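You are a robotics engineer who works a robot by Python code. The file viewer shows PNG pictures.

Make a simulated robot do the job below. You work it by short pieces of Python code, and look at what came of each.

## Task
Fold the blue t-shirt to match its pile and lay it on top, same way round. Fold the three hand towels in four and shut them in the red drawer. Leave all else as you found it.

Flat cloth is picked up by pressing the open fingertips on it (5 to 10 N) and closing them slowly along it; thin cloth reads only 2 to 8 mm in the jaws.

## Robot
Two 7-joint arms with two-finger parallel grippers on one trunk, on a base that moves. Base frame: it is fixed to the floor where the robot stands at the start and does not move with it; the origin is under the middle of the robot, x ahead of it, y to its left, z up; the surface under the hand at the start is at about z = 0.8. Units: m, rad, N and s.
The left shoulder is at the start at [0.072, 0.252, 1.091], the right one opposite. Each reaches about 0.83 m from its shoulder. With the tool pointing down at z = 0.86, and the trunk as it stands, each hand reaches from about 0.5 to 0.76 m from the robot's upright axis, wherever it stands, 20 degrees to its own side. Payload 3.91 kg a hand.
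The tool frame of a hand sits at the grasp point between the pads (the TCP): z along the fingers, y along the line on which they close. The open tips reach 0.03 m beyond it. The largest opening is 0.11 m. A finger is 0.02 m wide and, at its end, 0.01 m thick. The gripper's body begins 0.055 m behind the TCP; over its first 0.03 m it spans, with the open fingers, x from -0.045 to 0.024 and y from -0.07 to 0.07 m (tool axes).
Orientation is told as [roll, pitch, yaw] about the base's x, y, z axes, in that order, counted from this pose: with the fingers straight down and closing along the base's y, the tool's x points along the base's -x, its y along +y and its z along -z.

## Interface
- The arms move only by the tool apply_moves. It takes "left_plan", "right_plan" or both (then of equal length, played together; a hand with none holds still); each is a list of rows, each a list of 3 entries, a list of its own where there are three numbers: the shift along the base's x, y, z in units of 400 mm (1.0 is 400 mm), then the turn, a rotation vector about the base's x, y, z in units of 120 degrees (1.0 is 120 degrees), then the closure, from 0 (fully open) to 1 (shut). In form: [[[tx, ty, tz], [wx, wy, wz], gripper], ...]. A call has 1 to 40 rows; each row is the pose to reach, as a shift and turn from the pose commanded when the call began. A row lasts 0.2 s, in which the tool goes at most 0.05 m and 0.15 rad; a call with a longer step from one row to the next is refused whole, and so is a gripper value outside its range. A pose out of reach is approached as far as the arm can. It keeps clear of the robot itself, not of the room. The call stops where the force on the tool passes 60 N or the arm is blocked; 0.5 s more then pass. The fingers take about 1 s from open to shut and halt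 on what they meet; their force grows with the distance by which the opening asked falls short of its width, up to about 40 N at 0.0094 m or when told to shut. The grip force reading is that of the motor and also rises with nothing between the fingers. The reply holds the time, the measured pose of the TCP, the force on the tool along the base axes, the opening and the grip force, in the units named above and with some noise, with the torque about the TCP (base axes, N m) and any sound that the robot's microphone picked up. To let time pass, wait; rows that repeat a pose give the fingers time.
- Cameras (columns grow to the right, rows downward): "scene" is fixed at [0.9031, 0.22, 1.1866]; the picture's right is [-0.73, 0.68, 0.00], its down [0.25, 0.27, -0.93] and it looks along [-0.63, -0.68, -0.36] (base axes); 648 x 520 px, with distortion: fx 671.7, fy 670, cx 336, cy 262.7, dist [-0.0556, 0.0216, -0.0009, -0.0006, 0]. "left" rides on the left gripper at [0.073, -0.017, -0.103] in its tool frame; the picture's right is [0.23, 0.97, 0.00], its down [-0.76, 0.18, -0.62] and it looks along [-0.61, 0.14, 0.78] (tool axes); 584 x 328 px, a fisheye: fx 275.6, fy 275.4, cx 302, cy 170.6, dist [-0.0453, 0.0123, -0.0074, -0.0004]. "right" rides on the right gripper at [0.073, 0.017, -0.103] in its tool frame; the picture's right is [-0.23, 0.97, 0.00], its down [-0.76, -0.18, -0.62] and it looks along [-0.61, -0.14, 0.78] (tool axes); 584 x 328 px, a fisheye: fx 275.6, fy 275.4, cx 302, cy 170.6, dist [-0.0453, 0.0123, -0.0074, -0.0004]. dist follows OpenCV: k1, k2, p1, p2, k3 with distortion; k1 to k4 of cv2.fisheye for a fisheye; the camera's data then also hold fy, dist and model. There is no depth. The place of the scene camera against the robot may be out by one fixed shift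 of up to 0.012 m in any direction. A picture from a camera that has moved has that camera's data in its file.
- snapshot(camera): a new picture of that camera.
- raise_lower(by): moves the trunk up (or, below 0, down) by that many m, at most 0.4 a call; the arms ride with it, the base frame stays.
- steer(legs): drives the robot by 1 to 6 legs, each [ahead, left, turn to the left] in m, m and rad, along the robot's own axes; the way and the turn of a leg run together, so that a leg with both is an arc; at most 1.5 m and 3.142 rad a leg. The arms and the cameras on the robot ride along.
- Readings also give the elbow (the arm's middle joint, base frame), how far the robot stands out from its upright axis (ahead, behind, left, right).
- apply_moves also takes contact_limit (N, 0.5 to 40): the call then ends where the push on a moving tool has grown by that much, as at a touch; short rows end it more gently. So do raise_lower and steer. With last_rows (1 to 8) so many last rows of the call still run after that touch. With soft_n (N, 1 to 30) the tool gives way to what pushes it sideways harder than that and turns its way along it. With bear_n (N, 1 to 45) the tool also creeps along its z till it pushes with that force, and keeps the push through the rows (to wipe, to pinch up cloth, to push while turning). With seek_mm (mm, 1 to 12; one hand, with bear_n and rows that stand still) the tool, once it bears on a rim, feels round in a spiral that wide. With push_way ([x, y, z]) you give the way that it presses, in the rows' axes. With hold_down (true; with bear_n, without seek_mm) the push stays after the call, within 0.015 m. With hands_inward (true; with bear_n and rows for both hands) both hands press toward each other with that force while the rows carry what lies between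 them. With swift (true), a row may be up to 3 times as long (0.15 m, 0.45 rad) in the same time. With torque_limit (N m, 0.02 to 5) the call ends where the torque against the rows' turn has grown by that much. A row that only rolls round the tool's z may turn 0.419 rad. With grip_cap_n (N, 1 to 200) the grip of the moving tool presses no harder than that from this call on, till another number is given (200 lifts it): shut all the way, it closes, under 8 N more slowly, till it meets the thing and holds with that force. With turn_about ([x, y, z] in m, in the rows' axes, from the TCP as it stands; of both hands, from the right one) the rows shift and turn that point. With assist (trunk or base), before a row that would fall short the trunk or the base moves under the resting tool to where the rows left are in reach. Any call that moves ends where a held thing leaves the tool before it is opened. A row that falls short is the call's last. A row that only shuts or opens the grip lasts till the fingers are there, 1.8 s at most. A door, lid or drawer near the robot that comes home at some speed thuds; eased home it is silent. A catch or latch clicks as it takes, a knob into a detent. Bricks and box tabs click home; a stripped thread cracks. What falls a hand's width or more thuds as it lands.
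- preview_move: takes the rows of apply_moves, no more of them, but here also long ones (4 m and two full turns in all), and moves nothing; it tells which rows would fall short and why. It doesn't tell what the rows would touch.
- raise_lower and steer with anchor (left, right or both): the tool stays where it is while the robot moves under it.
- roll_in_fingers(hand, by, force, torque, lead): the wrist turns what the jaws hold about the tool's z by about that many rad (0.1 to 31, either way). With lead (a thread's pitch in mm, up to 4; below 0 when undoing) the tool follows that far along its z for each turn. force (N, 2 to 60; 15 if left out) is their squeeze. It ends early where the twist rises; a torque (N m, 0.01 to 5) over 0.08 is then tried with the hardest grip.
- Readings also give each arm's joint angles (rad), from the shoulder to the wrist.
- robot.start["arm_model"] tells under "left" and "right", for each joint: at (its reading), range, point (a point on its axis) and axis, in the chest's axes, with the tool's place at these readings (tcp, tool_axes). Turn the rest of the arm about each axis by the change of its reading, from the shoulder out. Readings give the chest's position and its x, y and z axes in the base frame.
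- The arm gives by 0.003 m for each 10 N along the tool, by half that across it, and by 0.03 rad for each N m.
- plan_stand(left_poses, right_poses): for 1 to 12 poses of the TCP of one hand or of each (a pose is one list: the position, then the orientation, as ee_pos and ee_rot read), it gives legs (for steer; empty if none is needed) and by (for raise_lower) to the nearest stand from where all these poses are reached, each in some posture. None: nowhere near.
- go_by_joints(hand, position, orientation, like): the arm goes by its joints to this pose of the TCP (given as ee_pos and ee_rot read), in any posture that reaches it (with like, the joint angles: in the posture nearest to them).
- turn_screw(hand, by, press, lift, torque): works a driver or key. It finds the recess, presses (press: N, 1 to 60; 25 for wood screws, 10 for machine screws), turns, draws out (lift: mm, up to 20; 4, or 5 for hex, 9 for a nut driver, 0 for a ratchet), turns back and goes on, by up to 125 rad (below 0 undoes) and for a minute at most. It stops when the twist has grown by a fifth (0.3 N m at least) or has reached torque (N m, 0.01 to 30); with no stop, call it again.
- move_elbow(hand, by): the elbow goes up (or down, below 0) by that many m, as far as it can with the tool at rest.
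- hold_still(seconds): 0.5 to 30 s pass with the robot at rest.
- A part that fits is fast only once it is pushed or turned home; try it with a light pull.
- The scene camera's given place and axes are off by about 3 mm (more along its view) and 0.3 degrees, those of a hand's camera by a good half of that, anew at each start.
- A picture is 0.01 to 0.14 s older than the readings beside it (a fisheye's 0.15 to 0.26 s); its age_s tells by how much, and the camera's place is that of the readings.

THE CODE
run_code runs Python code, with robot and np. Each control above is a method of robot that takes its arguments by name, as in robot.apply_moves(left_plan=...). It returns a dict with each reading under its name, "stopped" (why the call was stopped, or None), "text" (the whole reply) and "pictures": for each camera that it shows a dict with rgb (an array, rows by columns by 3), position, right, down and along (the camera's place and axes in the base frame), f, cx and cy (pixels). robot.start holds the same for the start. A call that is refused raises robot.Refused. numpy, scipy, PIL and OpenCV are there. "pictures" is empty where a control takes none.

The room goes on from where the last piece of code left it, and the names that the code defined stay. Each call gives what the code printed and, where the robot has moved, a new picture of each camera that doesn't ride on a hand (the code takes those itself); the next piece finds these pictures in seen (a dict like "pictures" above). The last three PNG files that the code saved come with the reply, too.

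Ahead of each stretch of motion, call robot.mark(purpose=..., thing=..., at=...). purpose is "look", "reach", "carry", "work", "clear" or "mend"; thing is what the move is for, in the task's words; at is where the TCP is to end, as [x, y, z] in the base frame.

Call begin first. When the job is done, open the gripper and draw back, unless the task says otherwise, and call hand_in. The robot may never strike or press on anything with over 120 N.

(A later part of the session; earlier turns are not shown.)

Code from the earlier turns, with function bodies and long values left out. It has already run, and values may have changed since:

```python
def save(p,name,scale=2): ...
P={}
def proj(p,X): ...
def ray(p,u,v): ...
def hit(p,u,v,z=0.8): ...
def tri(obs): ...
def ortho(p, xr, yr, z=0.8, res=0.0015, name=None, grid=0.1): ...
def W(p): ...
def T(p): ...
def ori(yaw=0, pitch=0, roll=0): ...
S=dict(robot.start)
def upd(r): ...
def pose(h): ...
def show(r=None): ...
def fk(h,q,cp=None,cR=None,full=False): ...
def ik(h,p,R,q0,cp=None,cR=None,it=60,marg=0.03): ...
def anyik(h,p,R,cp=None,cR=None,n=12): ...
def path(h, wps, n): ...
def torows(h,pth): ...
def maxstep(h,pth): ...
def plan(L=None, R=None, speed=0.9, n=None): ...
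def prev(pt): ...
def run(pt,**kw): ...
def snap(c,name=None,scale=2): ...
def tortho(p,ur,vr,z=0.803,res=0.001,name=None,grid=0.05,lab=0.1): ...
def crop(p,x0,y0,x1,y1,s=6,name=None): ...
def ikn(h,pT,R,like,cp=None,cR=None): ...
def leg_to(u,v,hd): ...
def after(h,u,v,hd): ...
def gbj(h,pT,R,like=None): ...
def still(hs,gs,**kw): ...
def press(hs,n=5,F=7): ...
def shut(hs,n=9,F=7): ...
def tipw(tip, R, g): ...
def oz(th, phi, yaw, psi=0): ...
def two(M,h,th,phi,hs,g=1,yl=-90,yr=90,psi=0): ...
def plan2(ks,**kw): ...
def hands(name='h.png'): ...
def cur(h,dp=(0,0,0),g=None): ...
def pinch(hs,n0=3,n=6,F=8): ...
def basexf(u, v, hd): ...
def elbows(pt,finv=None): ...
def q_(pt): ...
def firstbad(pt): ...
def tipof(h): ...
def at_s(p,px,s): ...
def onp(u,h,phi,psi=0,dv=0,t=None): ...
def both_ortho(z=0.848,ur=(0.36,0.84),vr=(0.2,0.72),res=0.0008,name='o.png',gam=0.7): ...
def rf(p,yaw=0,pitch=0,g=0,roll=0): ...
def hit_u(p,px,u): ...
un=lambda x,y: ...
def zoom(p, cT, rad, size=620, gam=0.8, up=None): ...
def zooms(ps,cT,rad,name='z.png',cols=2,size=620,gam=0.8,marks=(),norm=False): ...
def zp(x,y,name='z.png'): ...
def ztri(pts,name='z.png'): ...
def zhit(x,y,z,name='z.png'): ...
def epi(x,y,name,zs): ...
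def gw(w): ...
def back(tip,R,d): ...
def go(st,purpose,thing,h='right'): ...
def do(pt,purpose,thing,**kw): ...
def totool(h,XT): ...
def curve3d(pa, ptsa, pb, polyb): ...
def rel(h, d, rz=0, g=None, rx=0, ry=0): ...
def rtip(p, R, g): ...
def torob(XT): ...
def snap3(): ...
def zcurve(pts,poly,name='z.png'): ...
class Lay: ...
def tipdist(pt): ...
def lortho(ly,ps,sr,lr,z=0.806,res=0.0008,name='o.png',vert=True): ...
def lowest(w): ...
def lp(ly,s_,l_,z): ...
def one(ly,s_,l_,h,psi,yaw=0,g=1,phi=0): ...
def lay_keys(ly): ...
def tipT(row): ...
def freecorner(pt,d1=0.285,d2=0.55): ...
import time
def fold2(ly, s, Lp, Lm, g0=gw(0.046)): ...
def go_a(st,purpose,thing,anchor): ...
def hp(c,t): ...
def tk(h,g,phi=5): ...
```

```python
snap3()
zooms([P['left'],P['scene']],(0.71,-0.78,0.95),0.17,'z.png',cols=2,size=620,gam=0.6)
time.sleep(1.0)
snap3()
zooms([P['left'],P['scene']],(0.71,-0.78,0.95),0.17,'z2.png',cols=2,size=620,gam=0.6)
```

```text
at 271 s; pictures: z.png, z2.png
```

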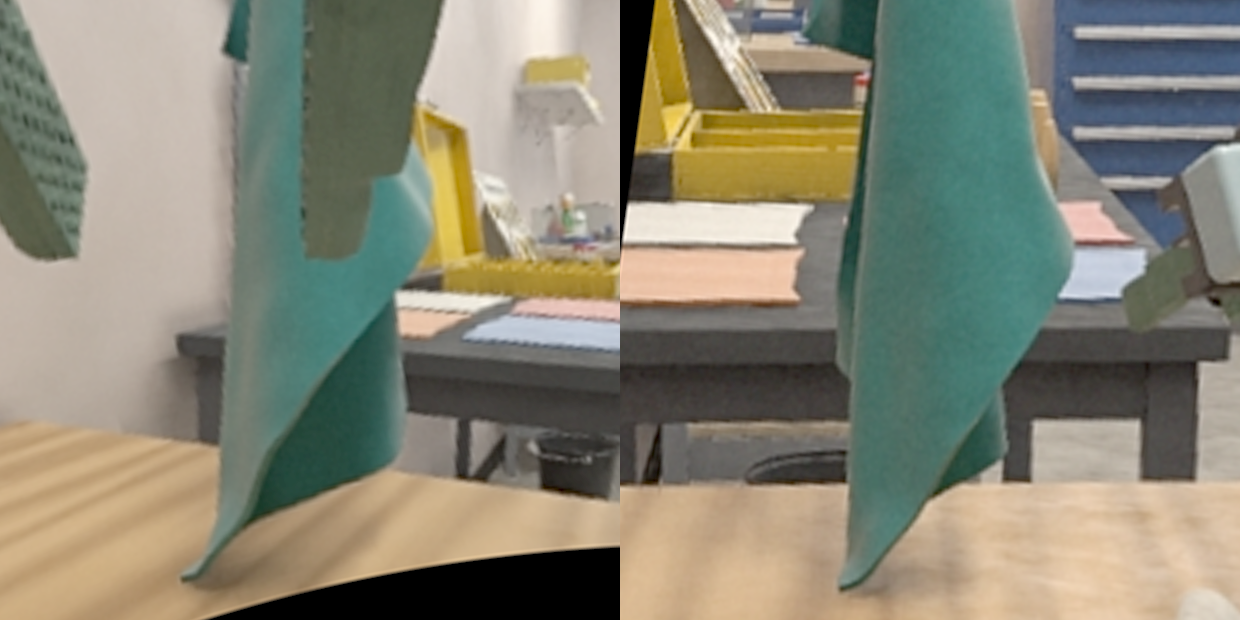

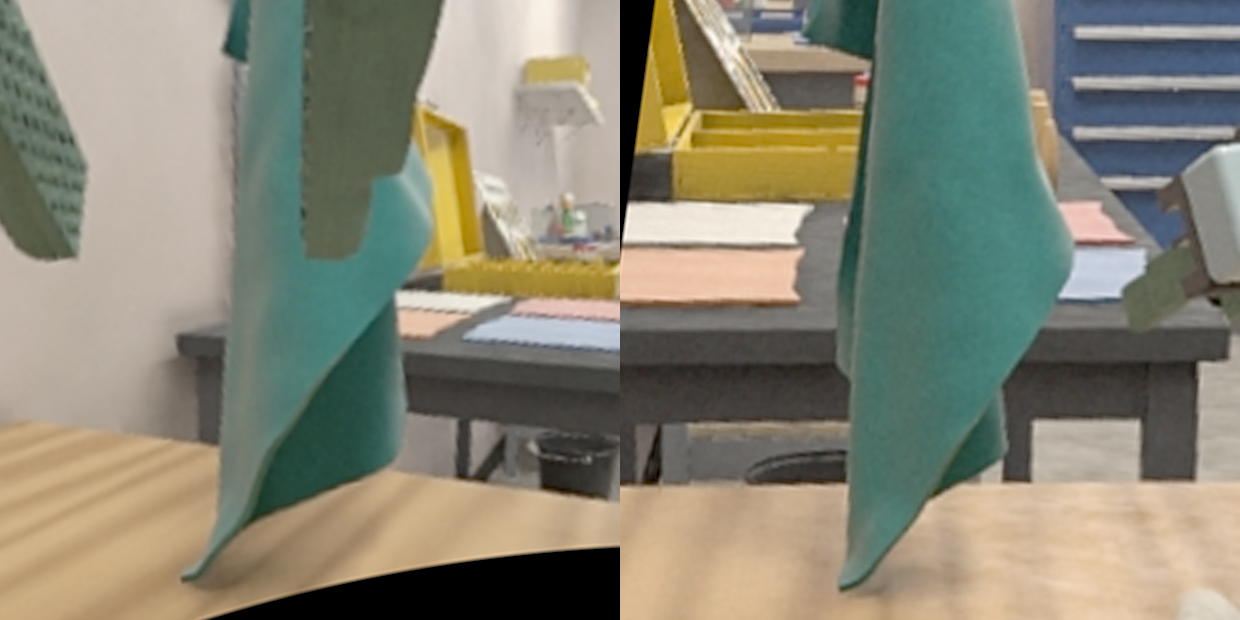

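```python
k=rtip([0.575,-0.155,1.38],oz(76,58,118,0),1)
pt=plan(R=[k],speed=0.7)
print(firstbad(pt),len(pt['right']))
do(pt,'work','teal hand towel: turn its next corner toward the left hand')
time.sleep(3.2)
```

```text
ok 16
   right joints allow a turn about the tool's z of : [5.76, -0.349]
left T [ 0.5995 -0.4812  1.0141] rpy [ -0.2 -61.8 -64.7] F [-0.6 -0.  -0.6] w 0.0389 gf 0.2 q [ 2.38  1.21 -1.84  2.36  1.26 -0.45  0.42]
right T [ 0.6444 -0.8248  1.3962] rpy [-54.8  23.6 171.7] F [ 0.2 -0.2 -1.3] w 0.0039 gf 39.8 q [ 2.56  0.41 -0.79  0.78  1.93 -1.75 -2.58]
base T [ 0.115 -0.55 ] hd -9.9 chest [ 0.169 -0.559  1.104] t 274.9
at 275 s; pictures: scene
```

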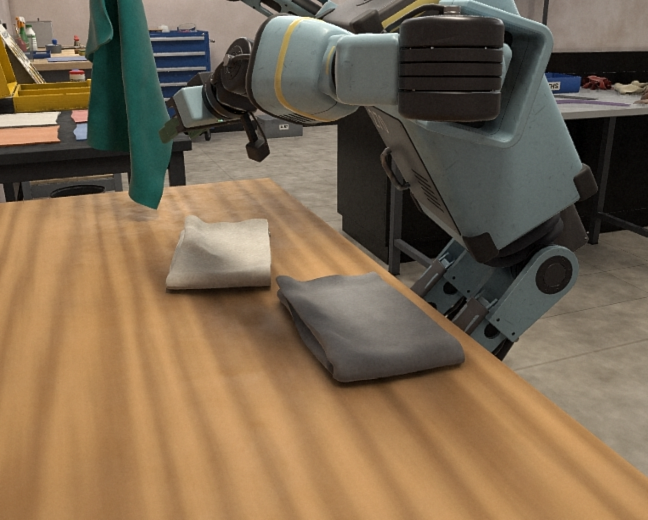

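```python
time.sleep(3.0)
snap3(); hands()
zooms([P['left'],P['scene'],P['right']],(0.66,-0.78,0.96),0.17,'z.png',cols=2,size=620,gam=0.6)
```

```text
at 278 s; pictures: h.png, z.png
```

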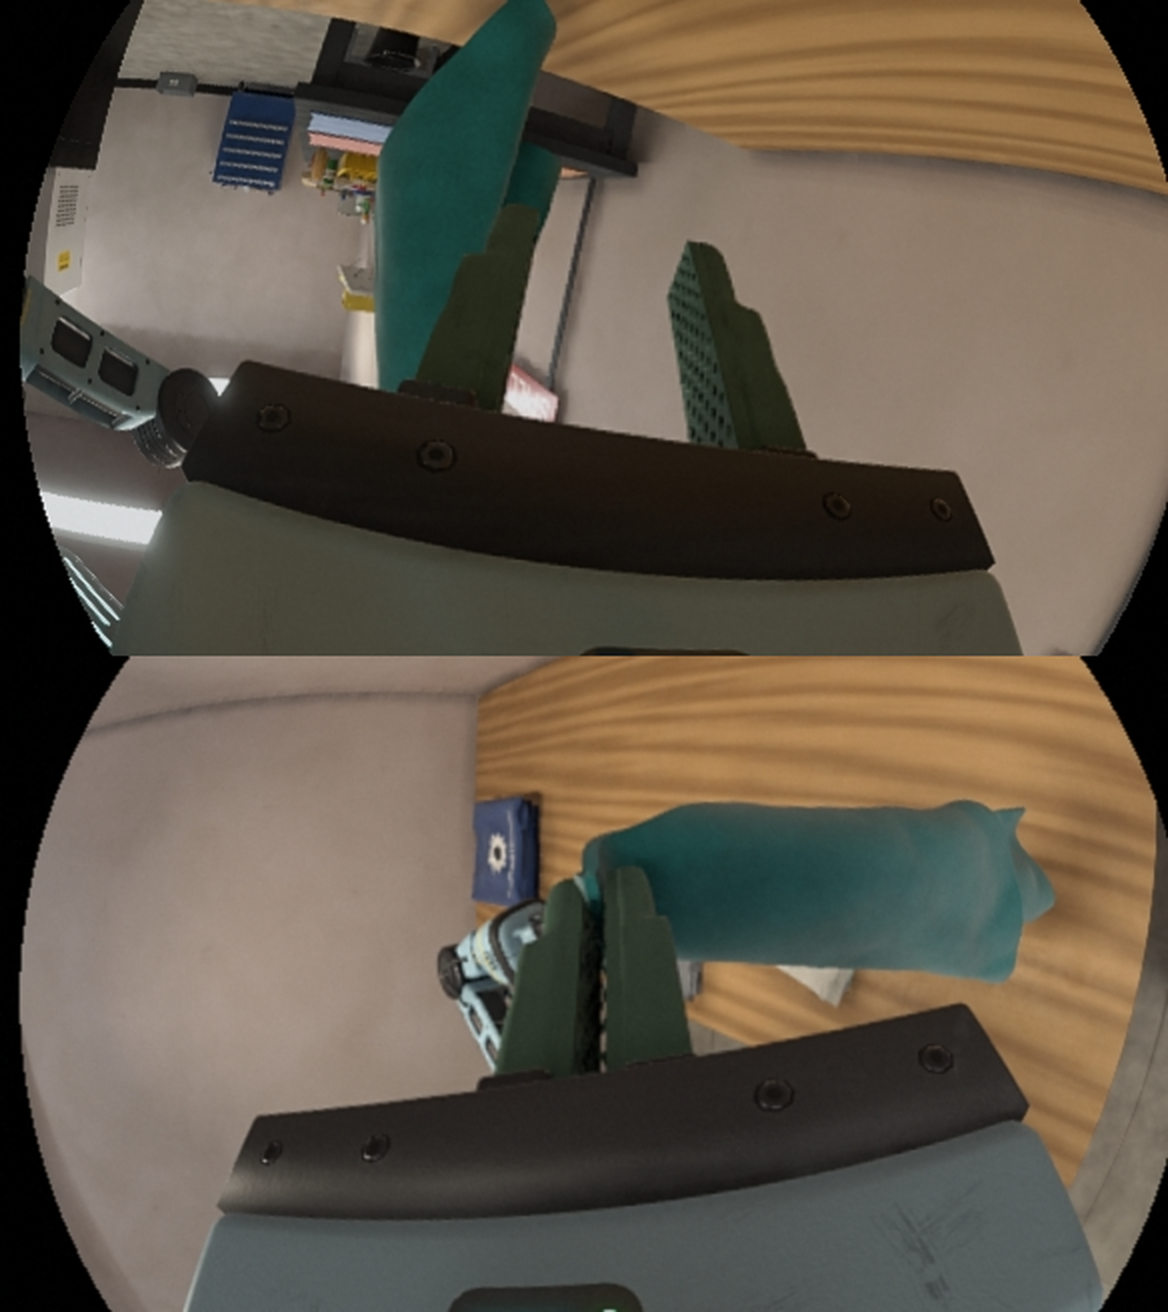

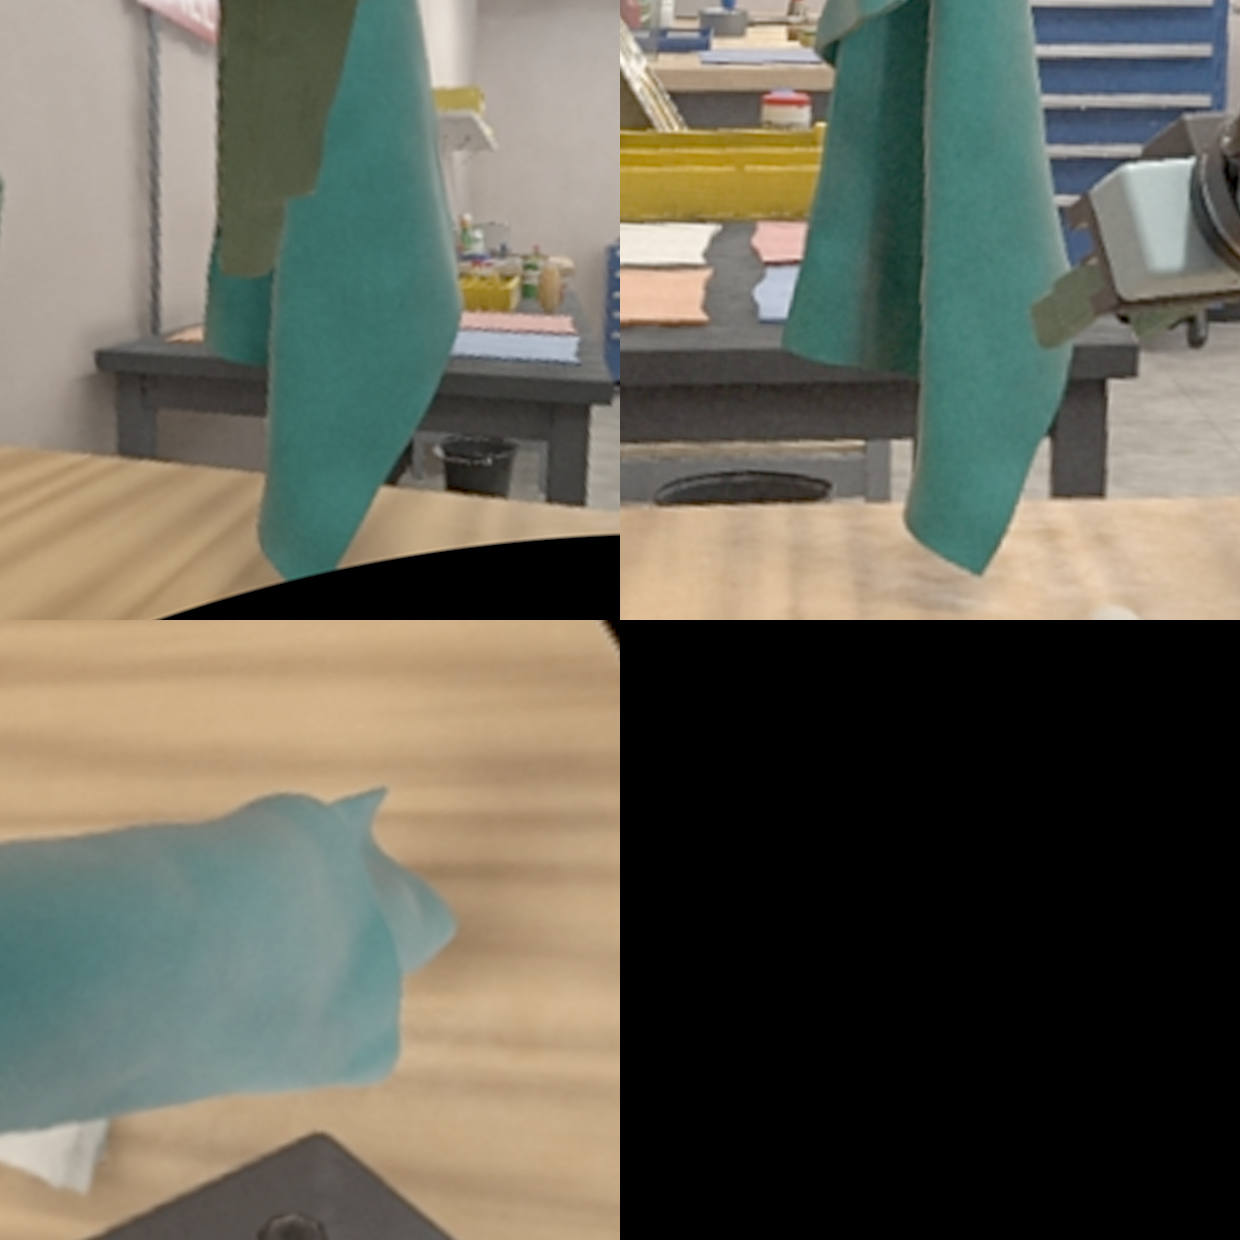

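```python
print('Lc',ztri([(205,345),(783,345),(387,788)]))
print('Lc l+s',ztri([(205,345),(783,345)]), 's+r', ztri([(783,345),(387,788)]))
print('D',ztri([(981,575)]) if False else '')
print('D?',ztri([(981,575),(305,600)]) if False else '')
print('loop',ztri([(260,535),(906,520)]))
print('bulge',ztri([(460,315),(1072,330),(385,1072)]))
print('low right',ztri([(455,928),(1060,410)]))
print('edge',ztri([(268,364),(870,368)]))
print(tipof('right'))
crop(P['scene'],70,0,190,220,5,'c1.png')
```

```text
Lc (array([ 0.7398, -0.8174,  0.9331]), [0.0014, 0.0013, 0.0009])
Lc l+s (array([ 0.74  , -0.816 ,  0.9334]), [0.0012, 0.0012]) s+r (array([ 0.7394, -0.8179,  0.9343]), [0.0005, 0.0005])
D 
D? 
loop (array([ 0.675 , -0.7401,  0.8487]), [0.0031, 0.0031])
bulge (array([ 0.5799, -0.8184,  0.9479]), [0.0082, 0.0084, 0.0019])
low right (array([ 0.619 , -0.8452,  0.8872]), [0.0402, 0.0402])
edge (array([ 0.6918, -0.7993,  0.9246]), [0.0006, 0.0006])
[ 0.65482211 -0.80152398  1.38034418]
at 278 s; pictures: c1.png
```

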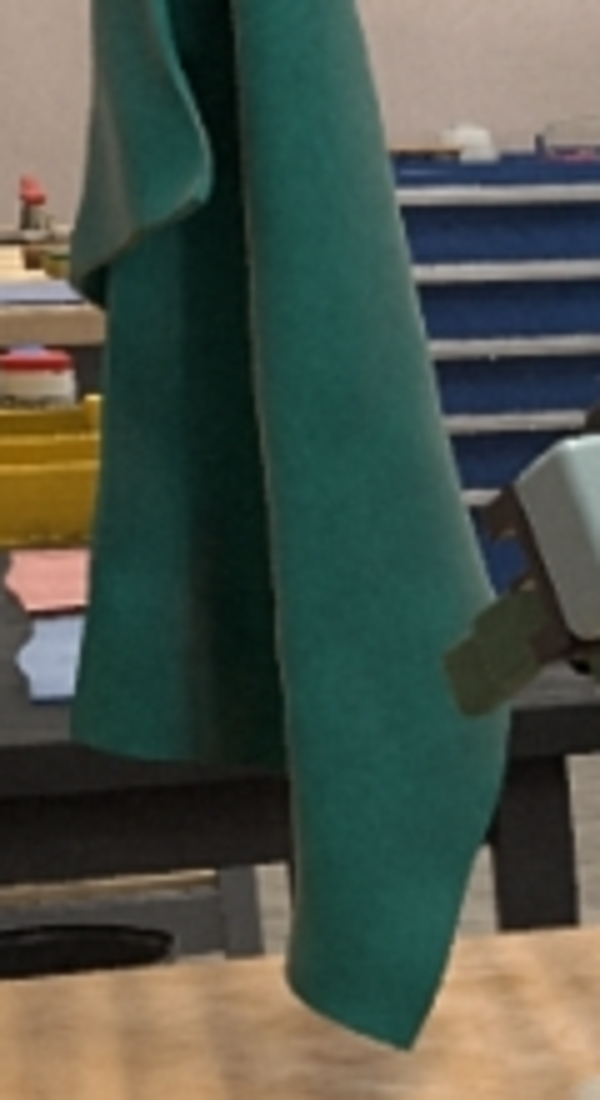

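```python
res=[]
for (x,y) in [(0.52,-0.13),(0.49,-0.12),(0.46,-0.12),(0.52,-0.17),(0.48,-0.17)]:
    for th,yaw in [(100,118),(110,118),(120,118),(100,130),(110,130),(90,140)]:
        k=rtip([x,y,1.37],oz(th,58,yaw,0),1)
        fb=firstbad(plan(R=[k],speed=0.9))
        print((x,y,th,yaw),'ok' if fb=='ok' else fb[0][6:70])
```

```text
(0.52, -0.13, 100, 118) ok
(0.52, -0.13, 110, 118) rows 5-5/5 joint 6, 7 at its end (1 is at the tcp [ 0.61 -0.79  
(0.52, -0.13, 120, 118) rows 4-6/6 joint 6, 7 at its end (1 is at the tcp [ 0.62 -0.8   
(0.52, -0.13, 100, 130) ok
(0.52, -0.13, 110, 130) rows 5-6/6 joint 6, 7 at its end (1 is at the tcp [ 0.62 -0.8   
(0.52, -0.13, 90, 140) ok
(0.49, -0.12, 100, 118) ok
(0.49, -0.12, 110, 118) ok
(0.49, -0.12, 120, 118) rows 5-6/6 joint 6, 7 at its end (1 is at the tcp [ 0.6  -0.78  
(0.49, -0.12, 100, 130) ok
(0.49, -0.12, 110, 130) ok
(0.49, -0.12, 90, 140) ok
(0.46, -0.12, 100, 118) ok
(0.46, -0.12, 110, 118) ok
(0.46, -0.12, 120, 118) ok
(0.46, -0.12, 100, 130) ok
(0.46, -0.12, 110, 130) ok
(0.46, -0.12, 90, 140) ok
(0.52, -0.17, 100, 118) ok
(0.52, -0.17, 110, 118) rows 4-5/5 joint 6, 7 at its end (1 is at the tcp [ 0.61 -0.83  
(0.52, -0.17, 120, 118) rows 3-6/6 joint 6, 7 at its end (1 is at the tcp [ 0.63 -0.83  
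(0.52, -0.17, 100, 130) ok
(0.52, -0.17, 110, 130) rows 4-6/6 joint 6, 7 at its end (1 is at the tcp [ 0.62 -0.83  
(0.52, -0.17, 90, 140) ok
(0.48, -0.17, 100, 118) ok
(0.48, -0.17, 110, 118) ok
(0.48, -0.17, 120, 118) rows 5-6/6 joint 6, 7 at its end (1 is at the tcp [ 0.58 -0.82  
(0.48, -0.17, 100, 130) ok
(0.48, -0.17, 110, 130) rows 6-6/6 joint 6, 7 at its end (1 is at the tcp [ 0.56 -0.82  
(0.48, -0.17, 90, 140) ok
at 279 s; pictures: scene
```

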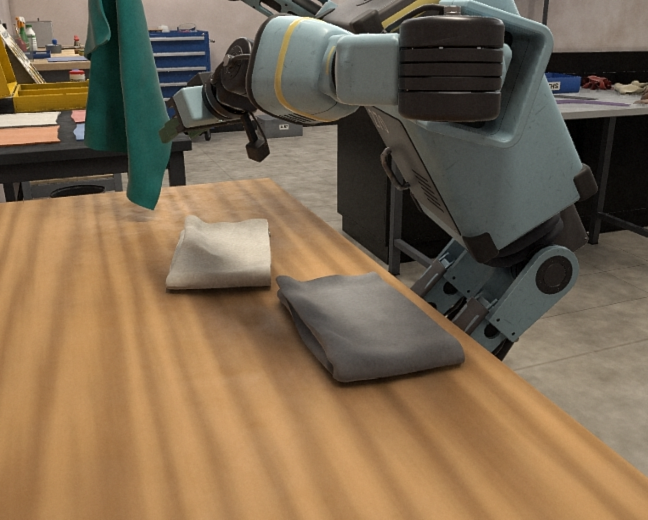

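```python
kR=rtip([0.47,-0.12,1.38],oz(116,58,122,0),1)
print(firstbad(plan(R=[kR],speed=0.9)))
g=gw(0.05)
for hd in (-120,-130,-140,-150):
  for phi in (72,55):
    R_=oz(hd,phi,0,0)
    d=np.array([np.cos(np.radians(hd))*np.sin(np.radians(phi)),np.sin(np.radians(hd))*np.sin(np.radians(phi)),-np.cos(np.radians(phi))])
    Lc=np.array([0.532,-0.06,0.945])
    k0=rtip(Lc-0.05*d,R_,g); k1=rtip(Lc+0.026*d,R_,g)
    pt=plan(L=[rtip([0.56,0.08,0.98],oz(-95,65,0,0),g),k0,k1],R=[kR,kR,kR],speed=0.9)
    print(hd,phi,firstbad(pt))
```

```text
ok
-120 72 ok
-120 55 ok
-130 72 ok
-130 55 ok
-140 72 ['left rows 12-14/15 the arm is stretched tcp [ 0.7  -0.65  0.98] wrist [ 0.84 -0.54  1.04] short 0.011']
-140 55 ['left rows 13-13/15 the arm is stretched tcp [ 0.69 -0.67  0.99] wrist [ 0.82 -0.59  1.1 ] short 0.008']
-150 72 ['left rows 12-17/17 the arm is stretched tcp [ 0.71 -0.64  0.98] wrist [ 0.85 -0.53  1.05] short 0.01']
-150 55 ['left rows 13-16/17 the arm is stretched tcp [ 0.7  -0.66  0.99] wrist [ 0.84 -0.57  1.09] short 0.013']
at 279 s; pictures: scene
```

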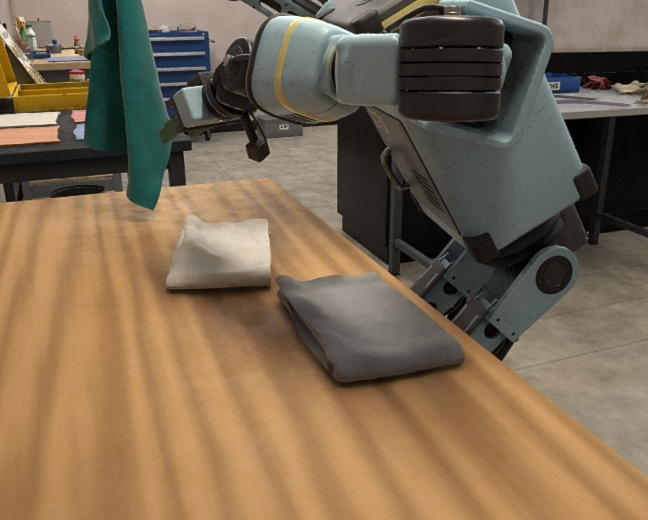

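```python
kR=rtip([0.47,-0.115,1.38],oz(116,58,122,0),1)
kL=rtip([0.595,0.055,0.975],oz(-118,68,0,0),g)
pt=plan(L=[kL],R=[kR],speed=0.6)
print(firstbad(pt),len(pt['left']))
do(pt,'reach','teal hand towel: its next corner')
time.sleep(3)
```

```text
ok 13
   left joints allow a turn about the tool's z of : [1.571, -4.712]
   right joints allow a turn about the tool's z of : [6.109, 0.0]
left T [ 0.7281 -0.5757  0.9859] rpy [ 1.000e-01 -6.810e+01 -1.279e+02] F [-0.3  0.3 -0.6] w 0.0508 gf 0.0 q [ 1.93  0.31 -1.26  0.72  2.47 -1.68 -1.56]
right T [ 0.5657 -0.7672  1.3949] rpy [ -53.6   26.5 -145.6] F [ 0.5 -0.2 -1.6] w 0.0039 gf 40.3 q [ 2.67  0.32 -1.13  0.63  2.62 -2.02 -3.01]
base T [ 0.115 -0.55 ] hd -9.9 chest [ 0.169 -0.559  1.104] t 283.0
at 283 s; pictures: scene
```

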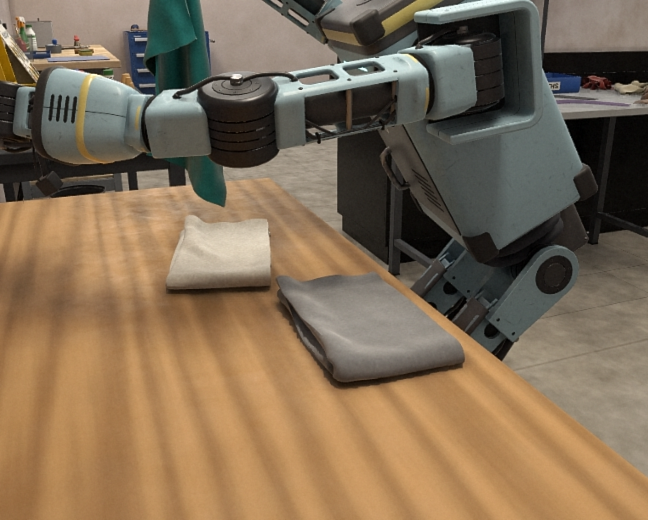

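```python
time.sleep(3.0)
snap3(); hands()
zooms([P['left'],P['scene'],P['right']],(0.60,-0.72,0.95),0.13,'z.png',cols=2,size=620,gam=0.6)
```

```text
at 287 s; pictures: h.png, z.png
```

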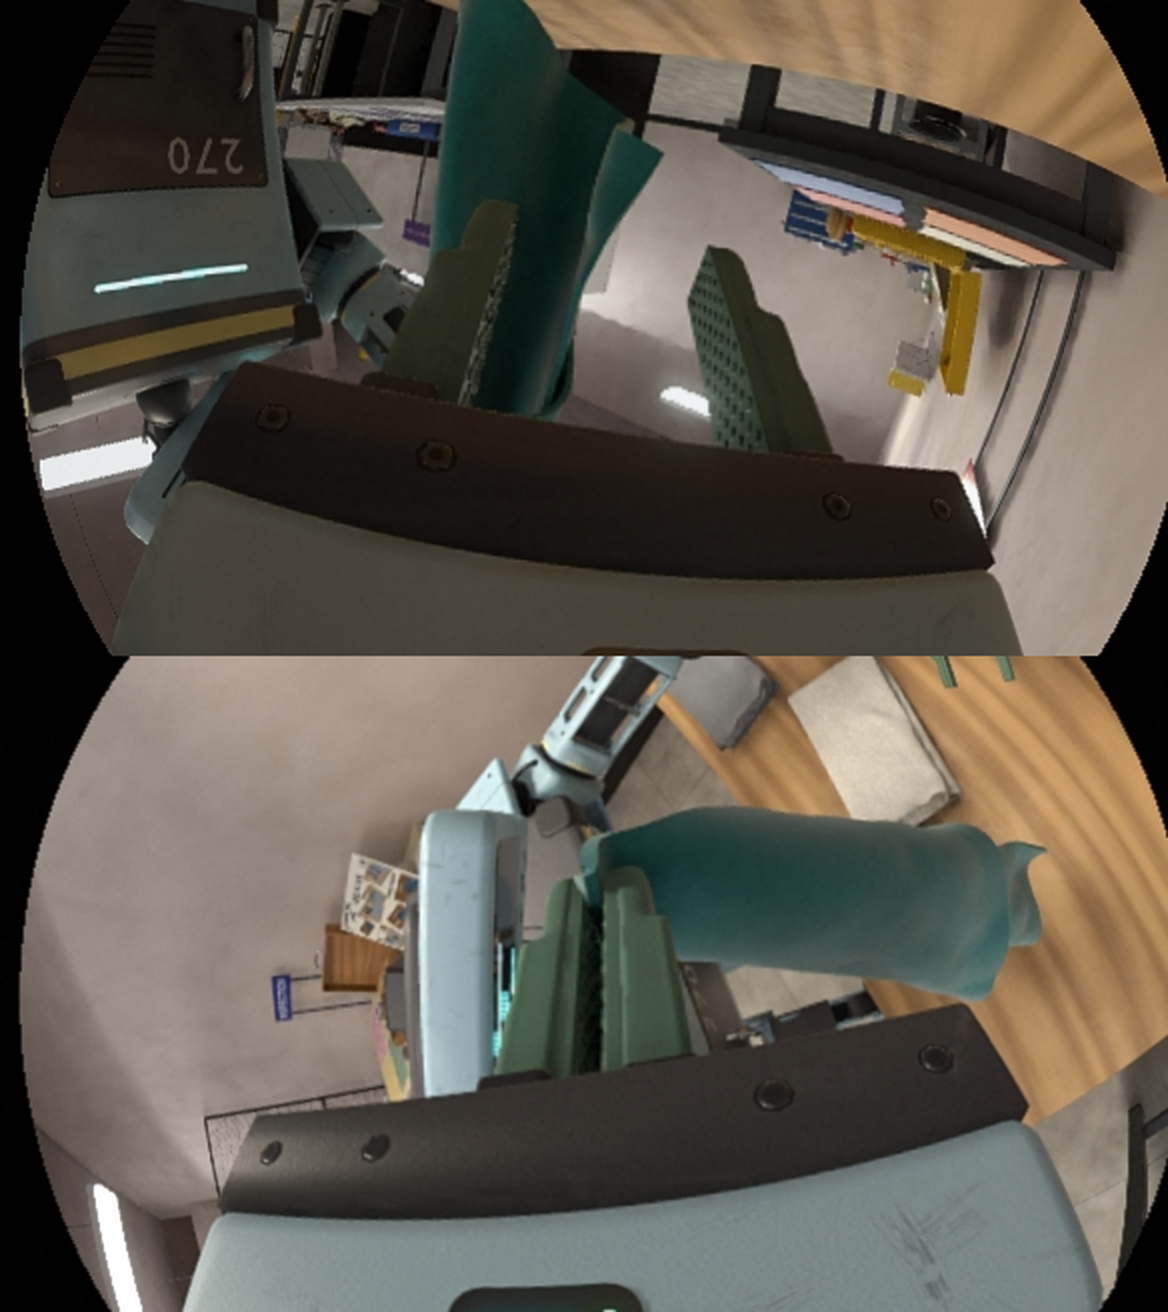

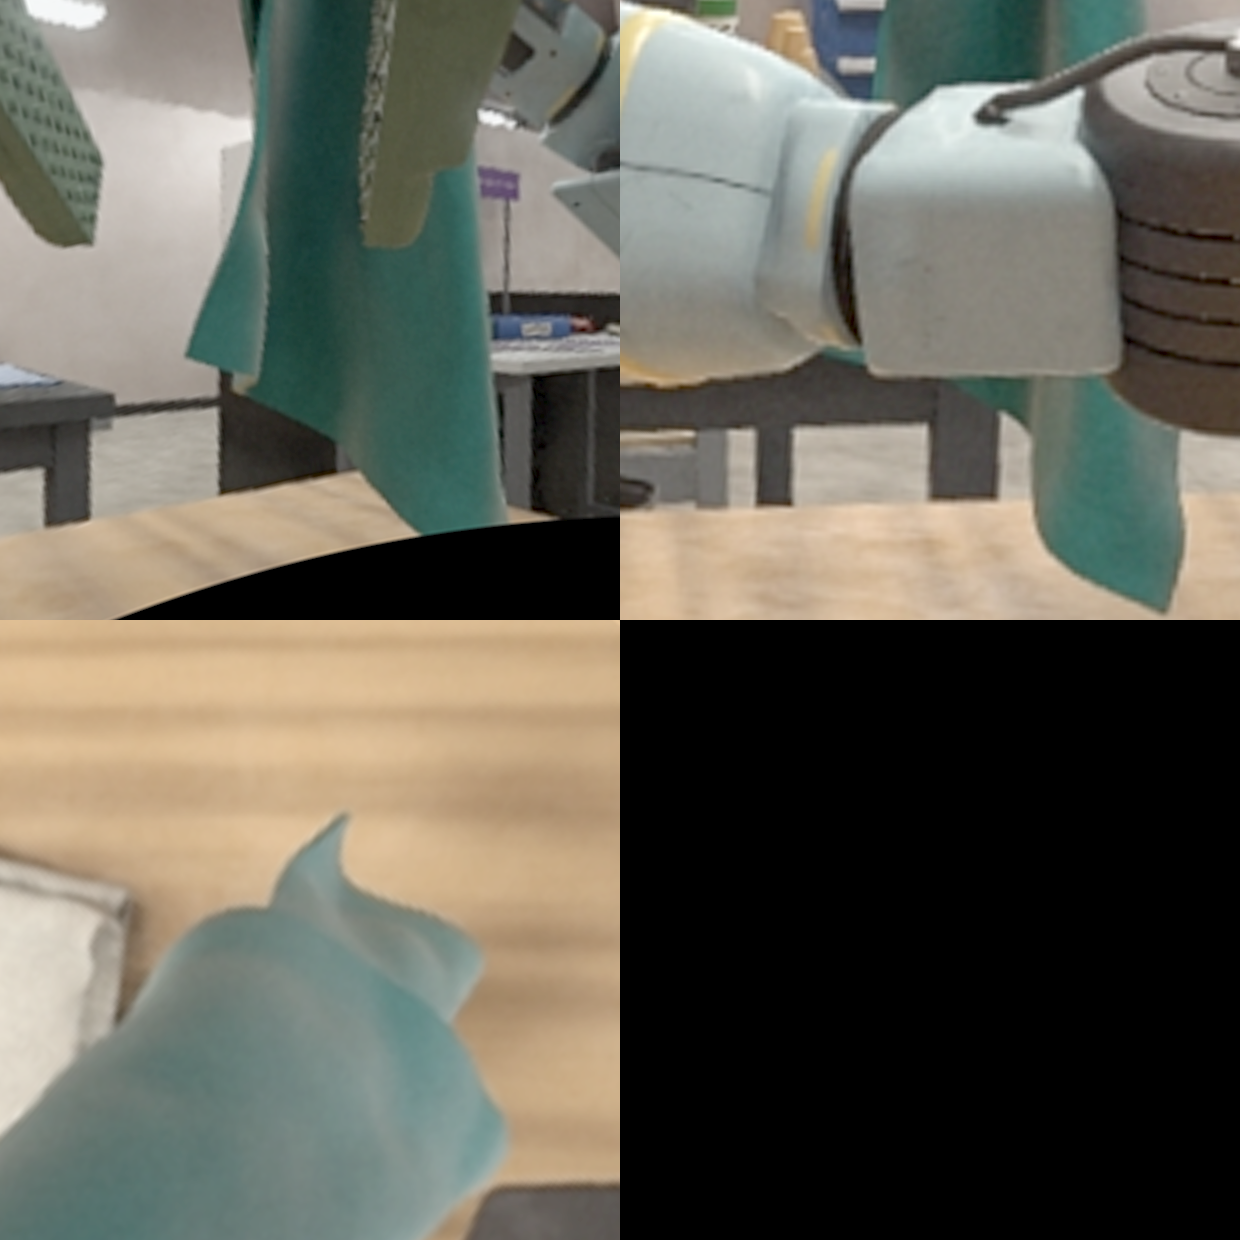

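```python
Lc,err=ztri([(187,356),(348,813)]); print('Lc',Lc,err, np.round(torob(Lc),3), np.linalg.norm(Lc-tipof('right')))
for q in [(342,835),(342,855),(345,872),(360,890),(400,905),(440,918)]:
    print(q,'z=.928',zhit(q[0],q[1],0.929), 'z=.92',zhit(q[0],q[1],0.92))
print('short',zcurve((220,366),[(348,813),(342,835),(342,855),(345,872),(360,890),(400,905)]) if False else '')
for q in [(220,366),(250,374),(258,385)]:
    best=None
    poly=np.array([(348,813),(342,835),(342,855),(345,872),(360,890),(400,905),(440,918)],float)
    for i in range(len(poly)-1):
        for t in np.linspace(0,1,6):
            X,e=ztri([q,tuple(poly[i]*(1-t)+poly[i+1]*t)])
            if best is None or e[0]<best[1]: best=(X,e[0])
    print('short',q,best)
for q in [(200,315),(215,275),(230,235),(243,195)]:
    best=None
    poly=np.array([(348,813),(325,828),(300,850),(280,875),(270,905)],float)
    for i in range(len(poly)-1):
        for t in np.linspace(0,1,6):
            X,e=ztri([q,tuple(poly[i]*(1-t)+poly[i+1]*t)])
            if best is None or e[0]<best[1]: best=(X,e[0])
    print('long',q,best)
```

```text
Lc [ 0.6493 -0.7338  0.9321] [0.0008, 0.0008] [ 0.558 -0.09   0.932] 0.45605534658593155
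(342, 835) z=.928 [ 0.6391 -0.7303  0.929 ] z=.92 [ 0.6388 -0.7288  0.92  ]
(342, 855) z=.928 [ 0.6304 -0.7303  0.929 ] z=.92 [ 0.63   -0.7288  0.92  ]
(345, 872) z=.928 [ 0.6231 -0.7316  0.929 ] z=.92 [ 0.6226 -0.7302  0.92  ]
(360, 890) z=.928 [ 0.6154 -0.7382  0.929 ] z=.92 [ 0.6147 -0.7369  0.92  ]
(400, 905) z=.928 [ 0.6091 -0.7556  0.929 ] z=.92 [ 0.6084 -0.7546  0.92  ]
(440, 918) z=.928 [ 0.6038 -0.7729  0.929 ] z=.92 [ 0.603  -0.7721  0.92  ]
short 
short (220, 366) (array([ 0.6373, -0.7301,  0.9277]), 0.0001)
short (250, 374) (array([ 0.6228, -0.7307,  0.9234]), 0.0)
short (258, 385) (array([ 0.6162, -0.7351,  0.9179]), 0.0002)
long (200, 315) (array([ 0.646 , -0.7315,  0.9482]), 0.0003)
long (215, 275) (array([ 0.6413, -0.727 ,  0.9641]), 0.0001)
long (230, 235) (array([ 0.6365, -0.7238,  0.9798]), 0.0001)
long (243, 195) (array([ 0.6314, -0.7219,  0.9957]), 0.0001)
at 287 s; pictures: none, as the robot has not moved
```

```python
for hdT in (-143,-140,-137,-134):
    fdir=np.array([np.cos(np.radians(hdT)),np.sin(np.radians(hdT)),0]); ydir=np.array([-fdir[1],fdir[0],0])
    tipg=Lc+0.022*fdir-0.012*ydir; tipg[2]=0.937
    k0=tipw(tipg-0.05*fdir-0.006*ydir+[0,0,0.014],oz(hdT+7,72,0,0),g)
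    k1=tipw(tipg,oz(hdT,72,0,0),g)
    pt=plan(L=[k0,k1],speed=0.45)
    fb=firstbad(pt); print(hdT,fb,lowest(k1))
    if fb=='ok': break
if fb=='ok':
    do(pt,'reach','teal hand towel: its next corner')
    time.sleep(1.0)
    snap3(); hands()
    zooms([P['left'],P['right']],tipg,0.07,'z.png',cols=2,size=620,gam=0.6)
```

```text
-143 ok 0.877
   left joints allow a turn about the tool's z of : [1.222, -4.712]
left T [ 0.6469 -0.7198  0.9468] rpy [   0.4  -72.2 -143.3] F [-0.3 -0.1 -0.7] w 0.0508 gf 0.1 q [ 1.9  -0.16 -1.22  0.33  2.38 -1.82 -1.73]
right T [ 0.5658 -0.7671  1.3948] rpy [ -53.6   26.5 -145.6] F [ 0.6 -0.7 -1.3] w 0.0039 gf 40.1 q [ 2.67  0.32 -1.13  0.63  2.62 -2.02 -3.01]
base T [ 0.115 -0.55 ] hd -9.9 chest [ 0.169 -0.559  1.104] t 291.9
at 293 s; pictures: scene, h.png, z.png
```

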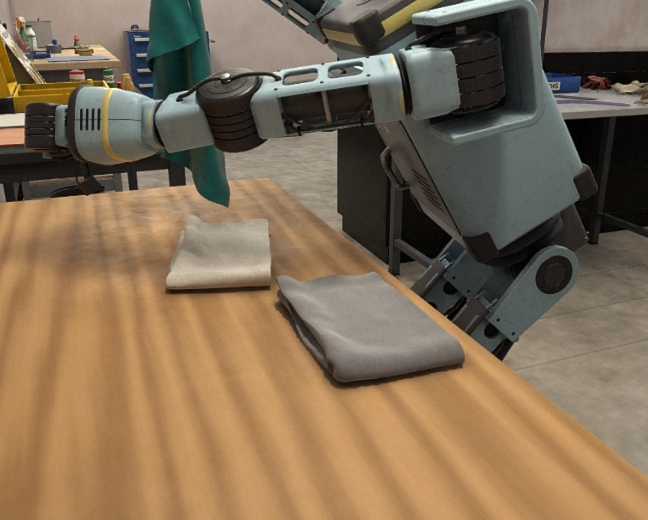

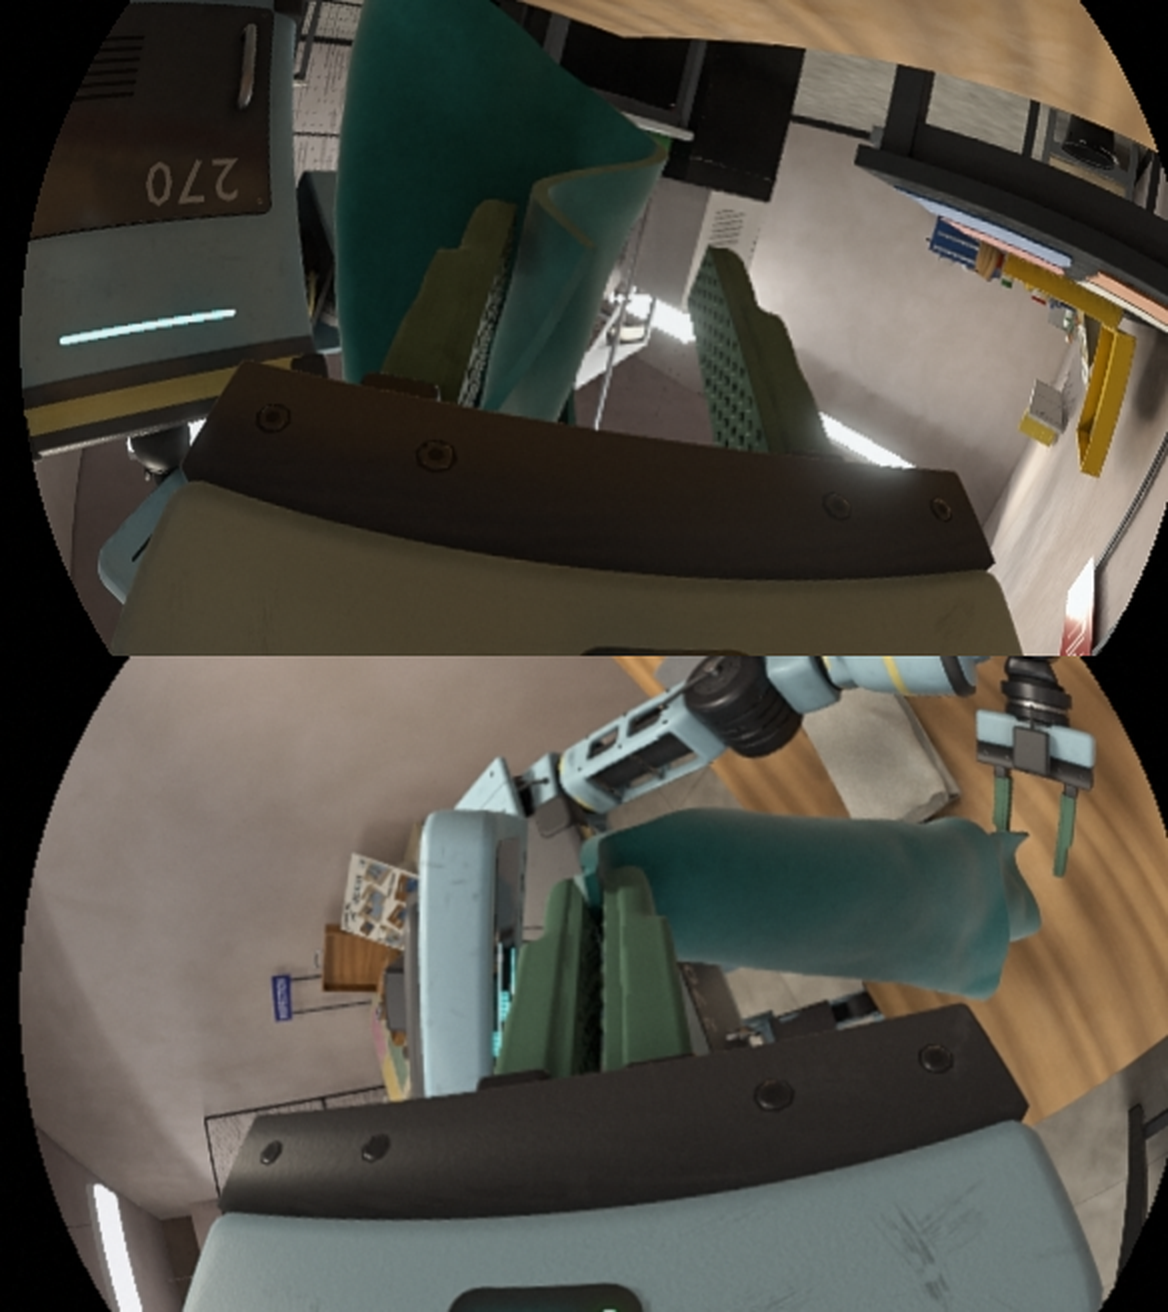

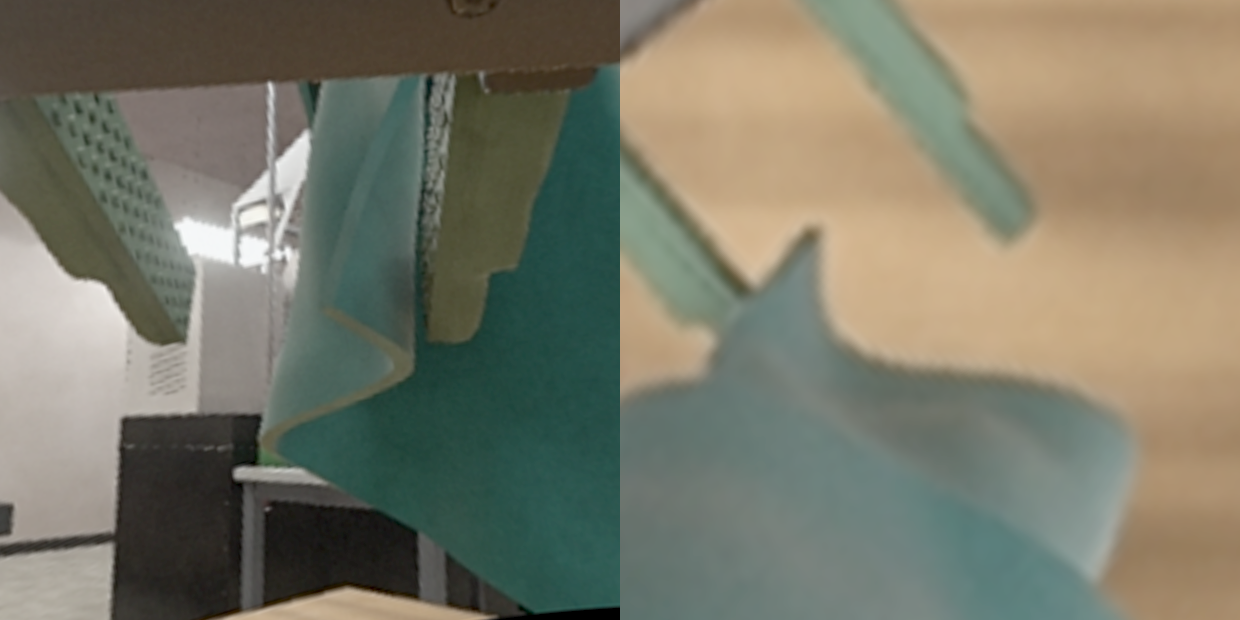

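```python
X,e=ztri([(325,313),(815,230)]); print(X,e,totool('left',X))
X2,e=ztri([(408,365),(845,345)]); print(X2,e,totool('left',X2))
print('tip',totool('left',tipof('left')))
time.sleep(1.0); snap3()
zooms([P['left'],P['right']],tipg,0.07,'z.png',cols=2,size=620,gam=0.6)
```

```text
[ 0.6438 -0.7119  0.931 ] [0.0025, 0.0025] [ 0.01571245 -0.00820416  0.00269044]
[ 0.6157 -0.7162  0.9238] [0.0008, 0.0008] [ 0.0148909  -0.02172792  0.02869761]
tip [ 2.04203882e-16 -2.25899456e-16  3.00000000e-02]
at 293 s; pictures: z.png
```

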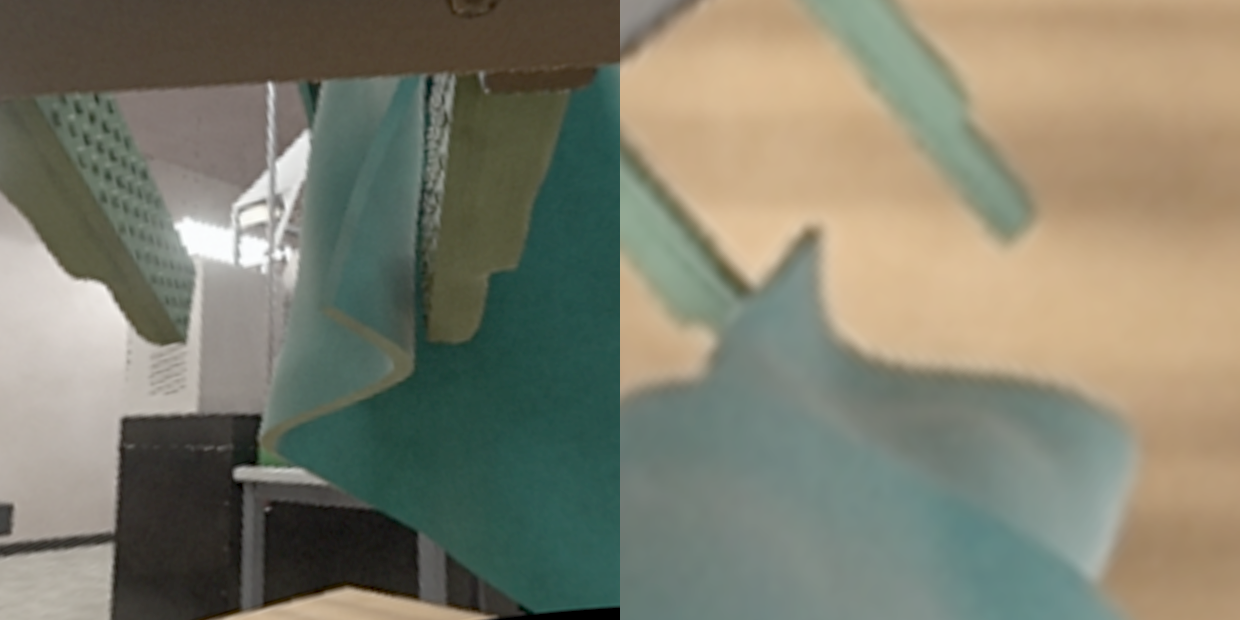

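```python
robot.mark(purpose='reach',thing='teal hand towel: grip its next corner',at=list(S['left_ee_pos']))
still(('left',),{'left':[gw(0.035),gw(0.02),gw(0.008),1,1,1]})
snap3(); hands()
print(tipof('left'),tipof('right'),np.linalg.norm(tipof('left')-tipof('right')))
zooms([P['left'],P['right']],tipg,0.07,'z.png',cols=2,size=620,gam=0.6)
```

```text
left_mean force : [-0.28, 0.22, -0.53]
   right_mean force : [0.28, -0.81, -1.32]
   left joints allow a turn about the tool's z of : [1.222, -4.712]
left T [ 0.6472 -0.7197  0.9467] rpy [   0.3  -72.2 -143.2] F [-0.3  0.1 -0.5] w 0.0028 gf 27.8 q [ 1.9  -0.17 -1.22  0.32  2.37 -1.82 -1.73]
right T [ 0.5658 -0.7671  1.3948] rpy [ -53.6   26.5 -145.6] F [ 0.4 -0.6 -1.2] w 0.0039 gf 40.1 q [ 2.67  0.32 -1.13  0.63  2.62 -2.02 -3.01]
base T [ 0.115 -0.55 ] hd -9.9 chest [ 0.169 -0.559  1.104] t 295.3
[ 0.62443605 -0.73689591  0.93752561] [ 0.55872116 -0.74272233  1.37886102] 0.4462391100743224
at 295 s; pictures: scene, h.png, z.png
```

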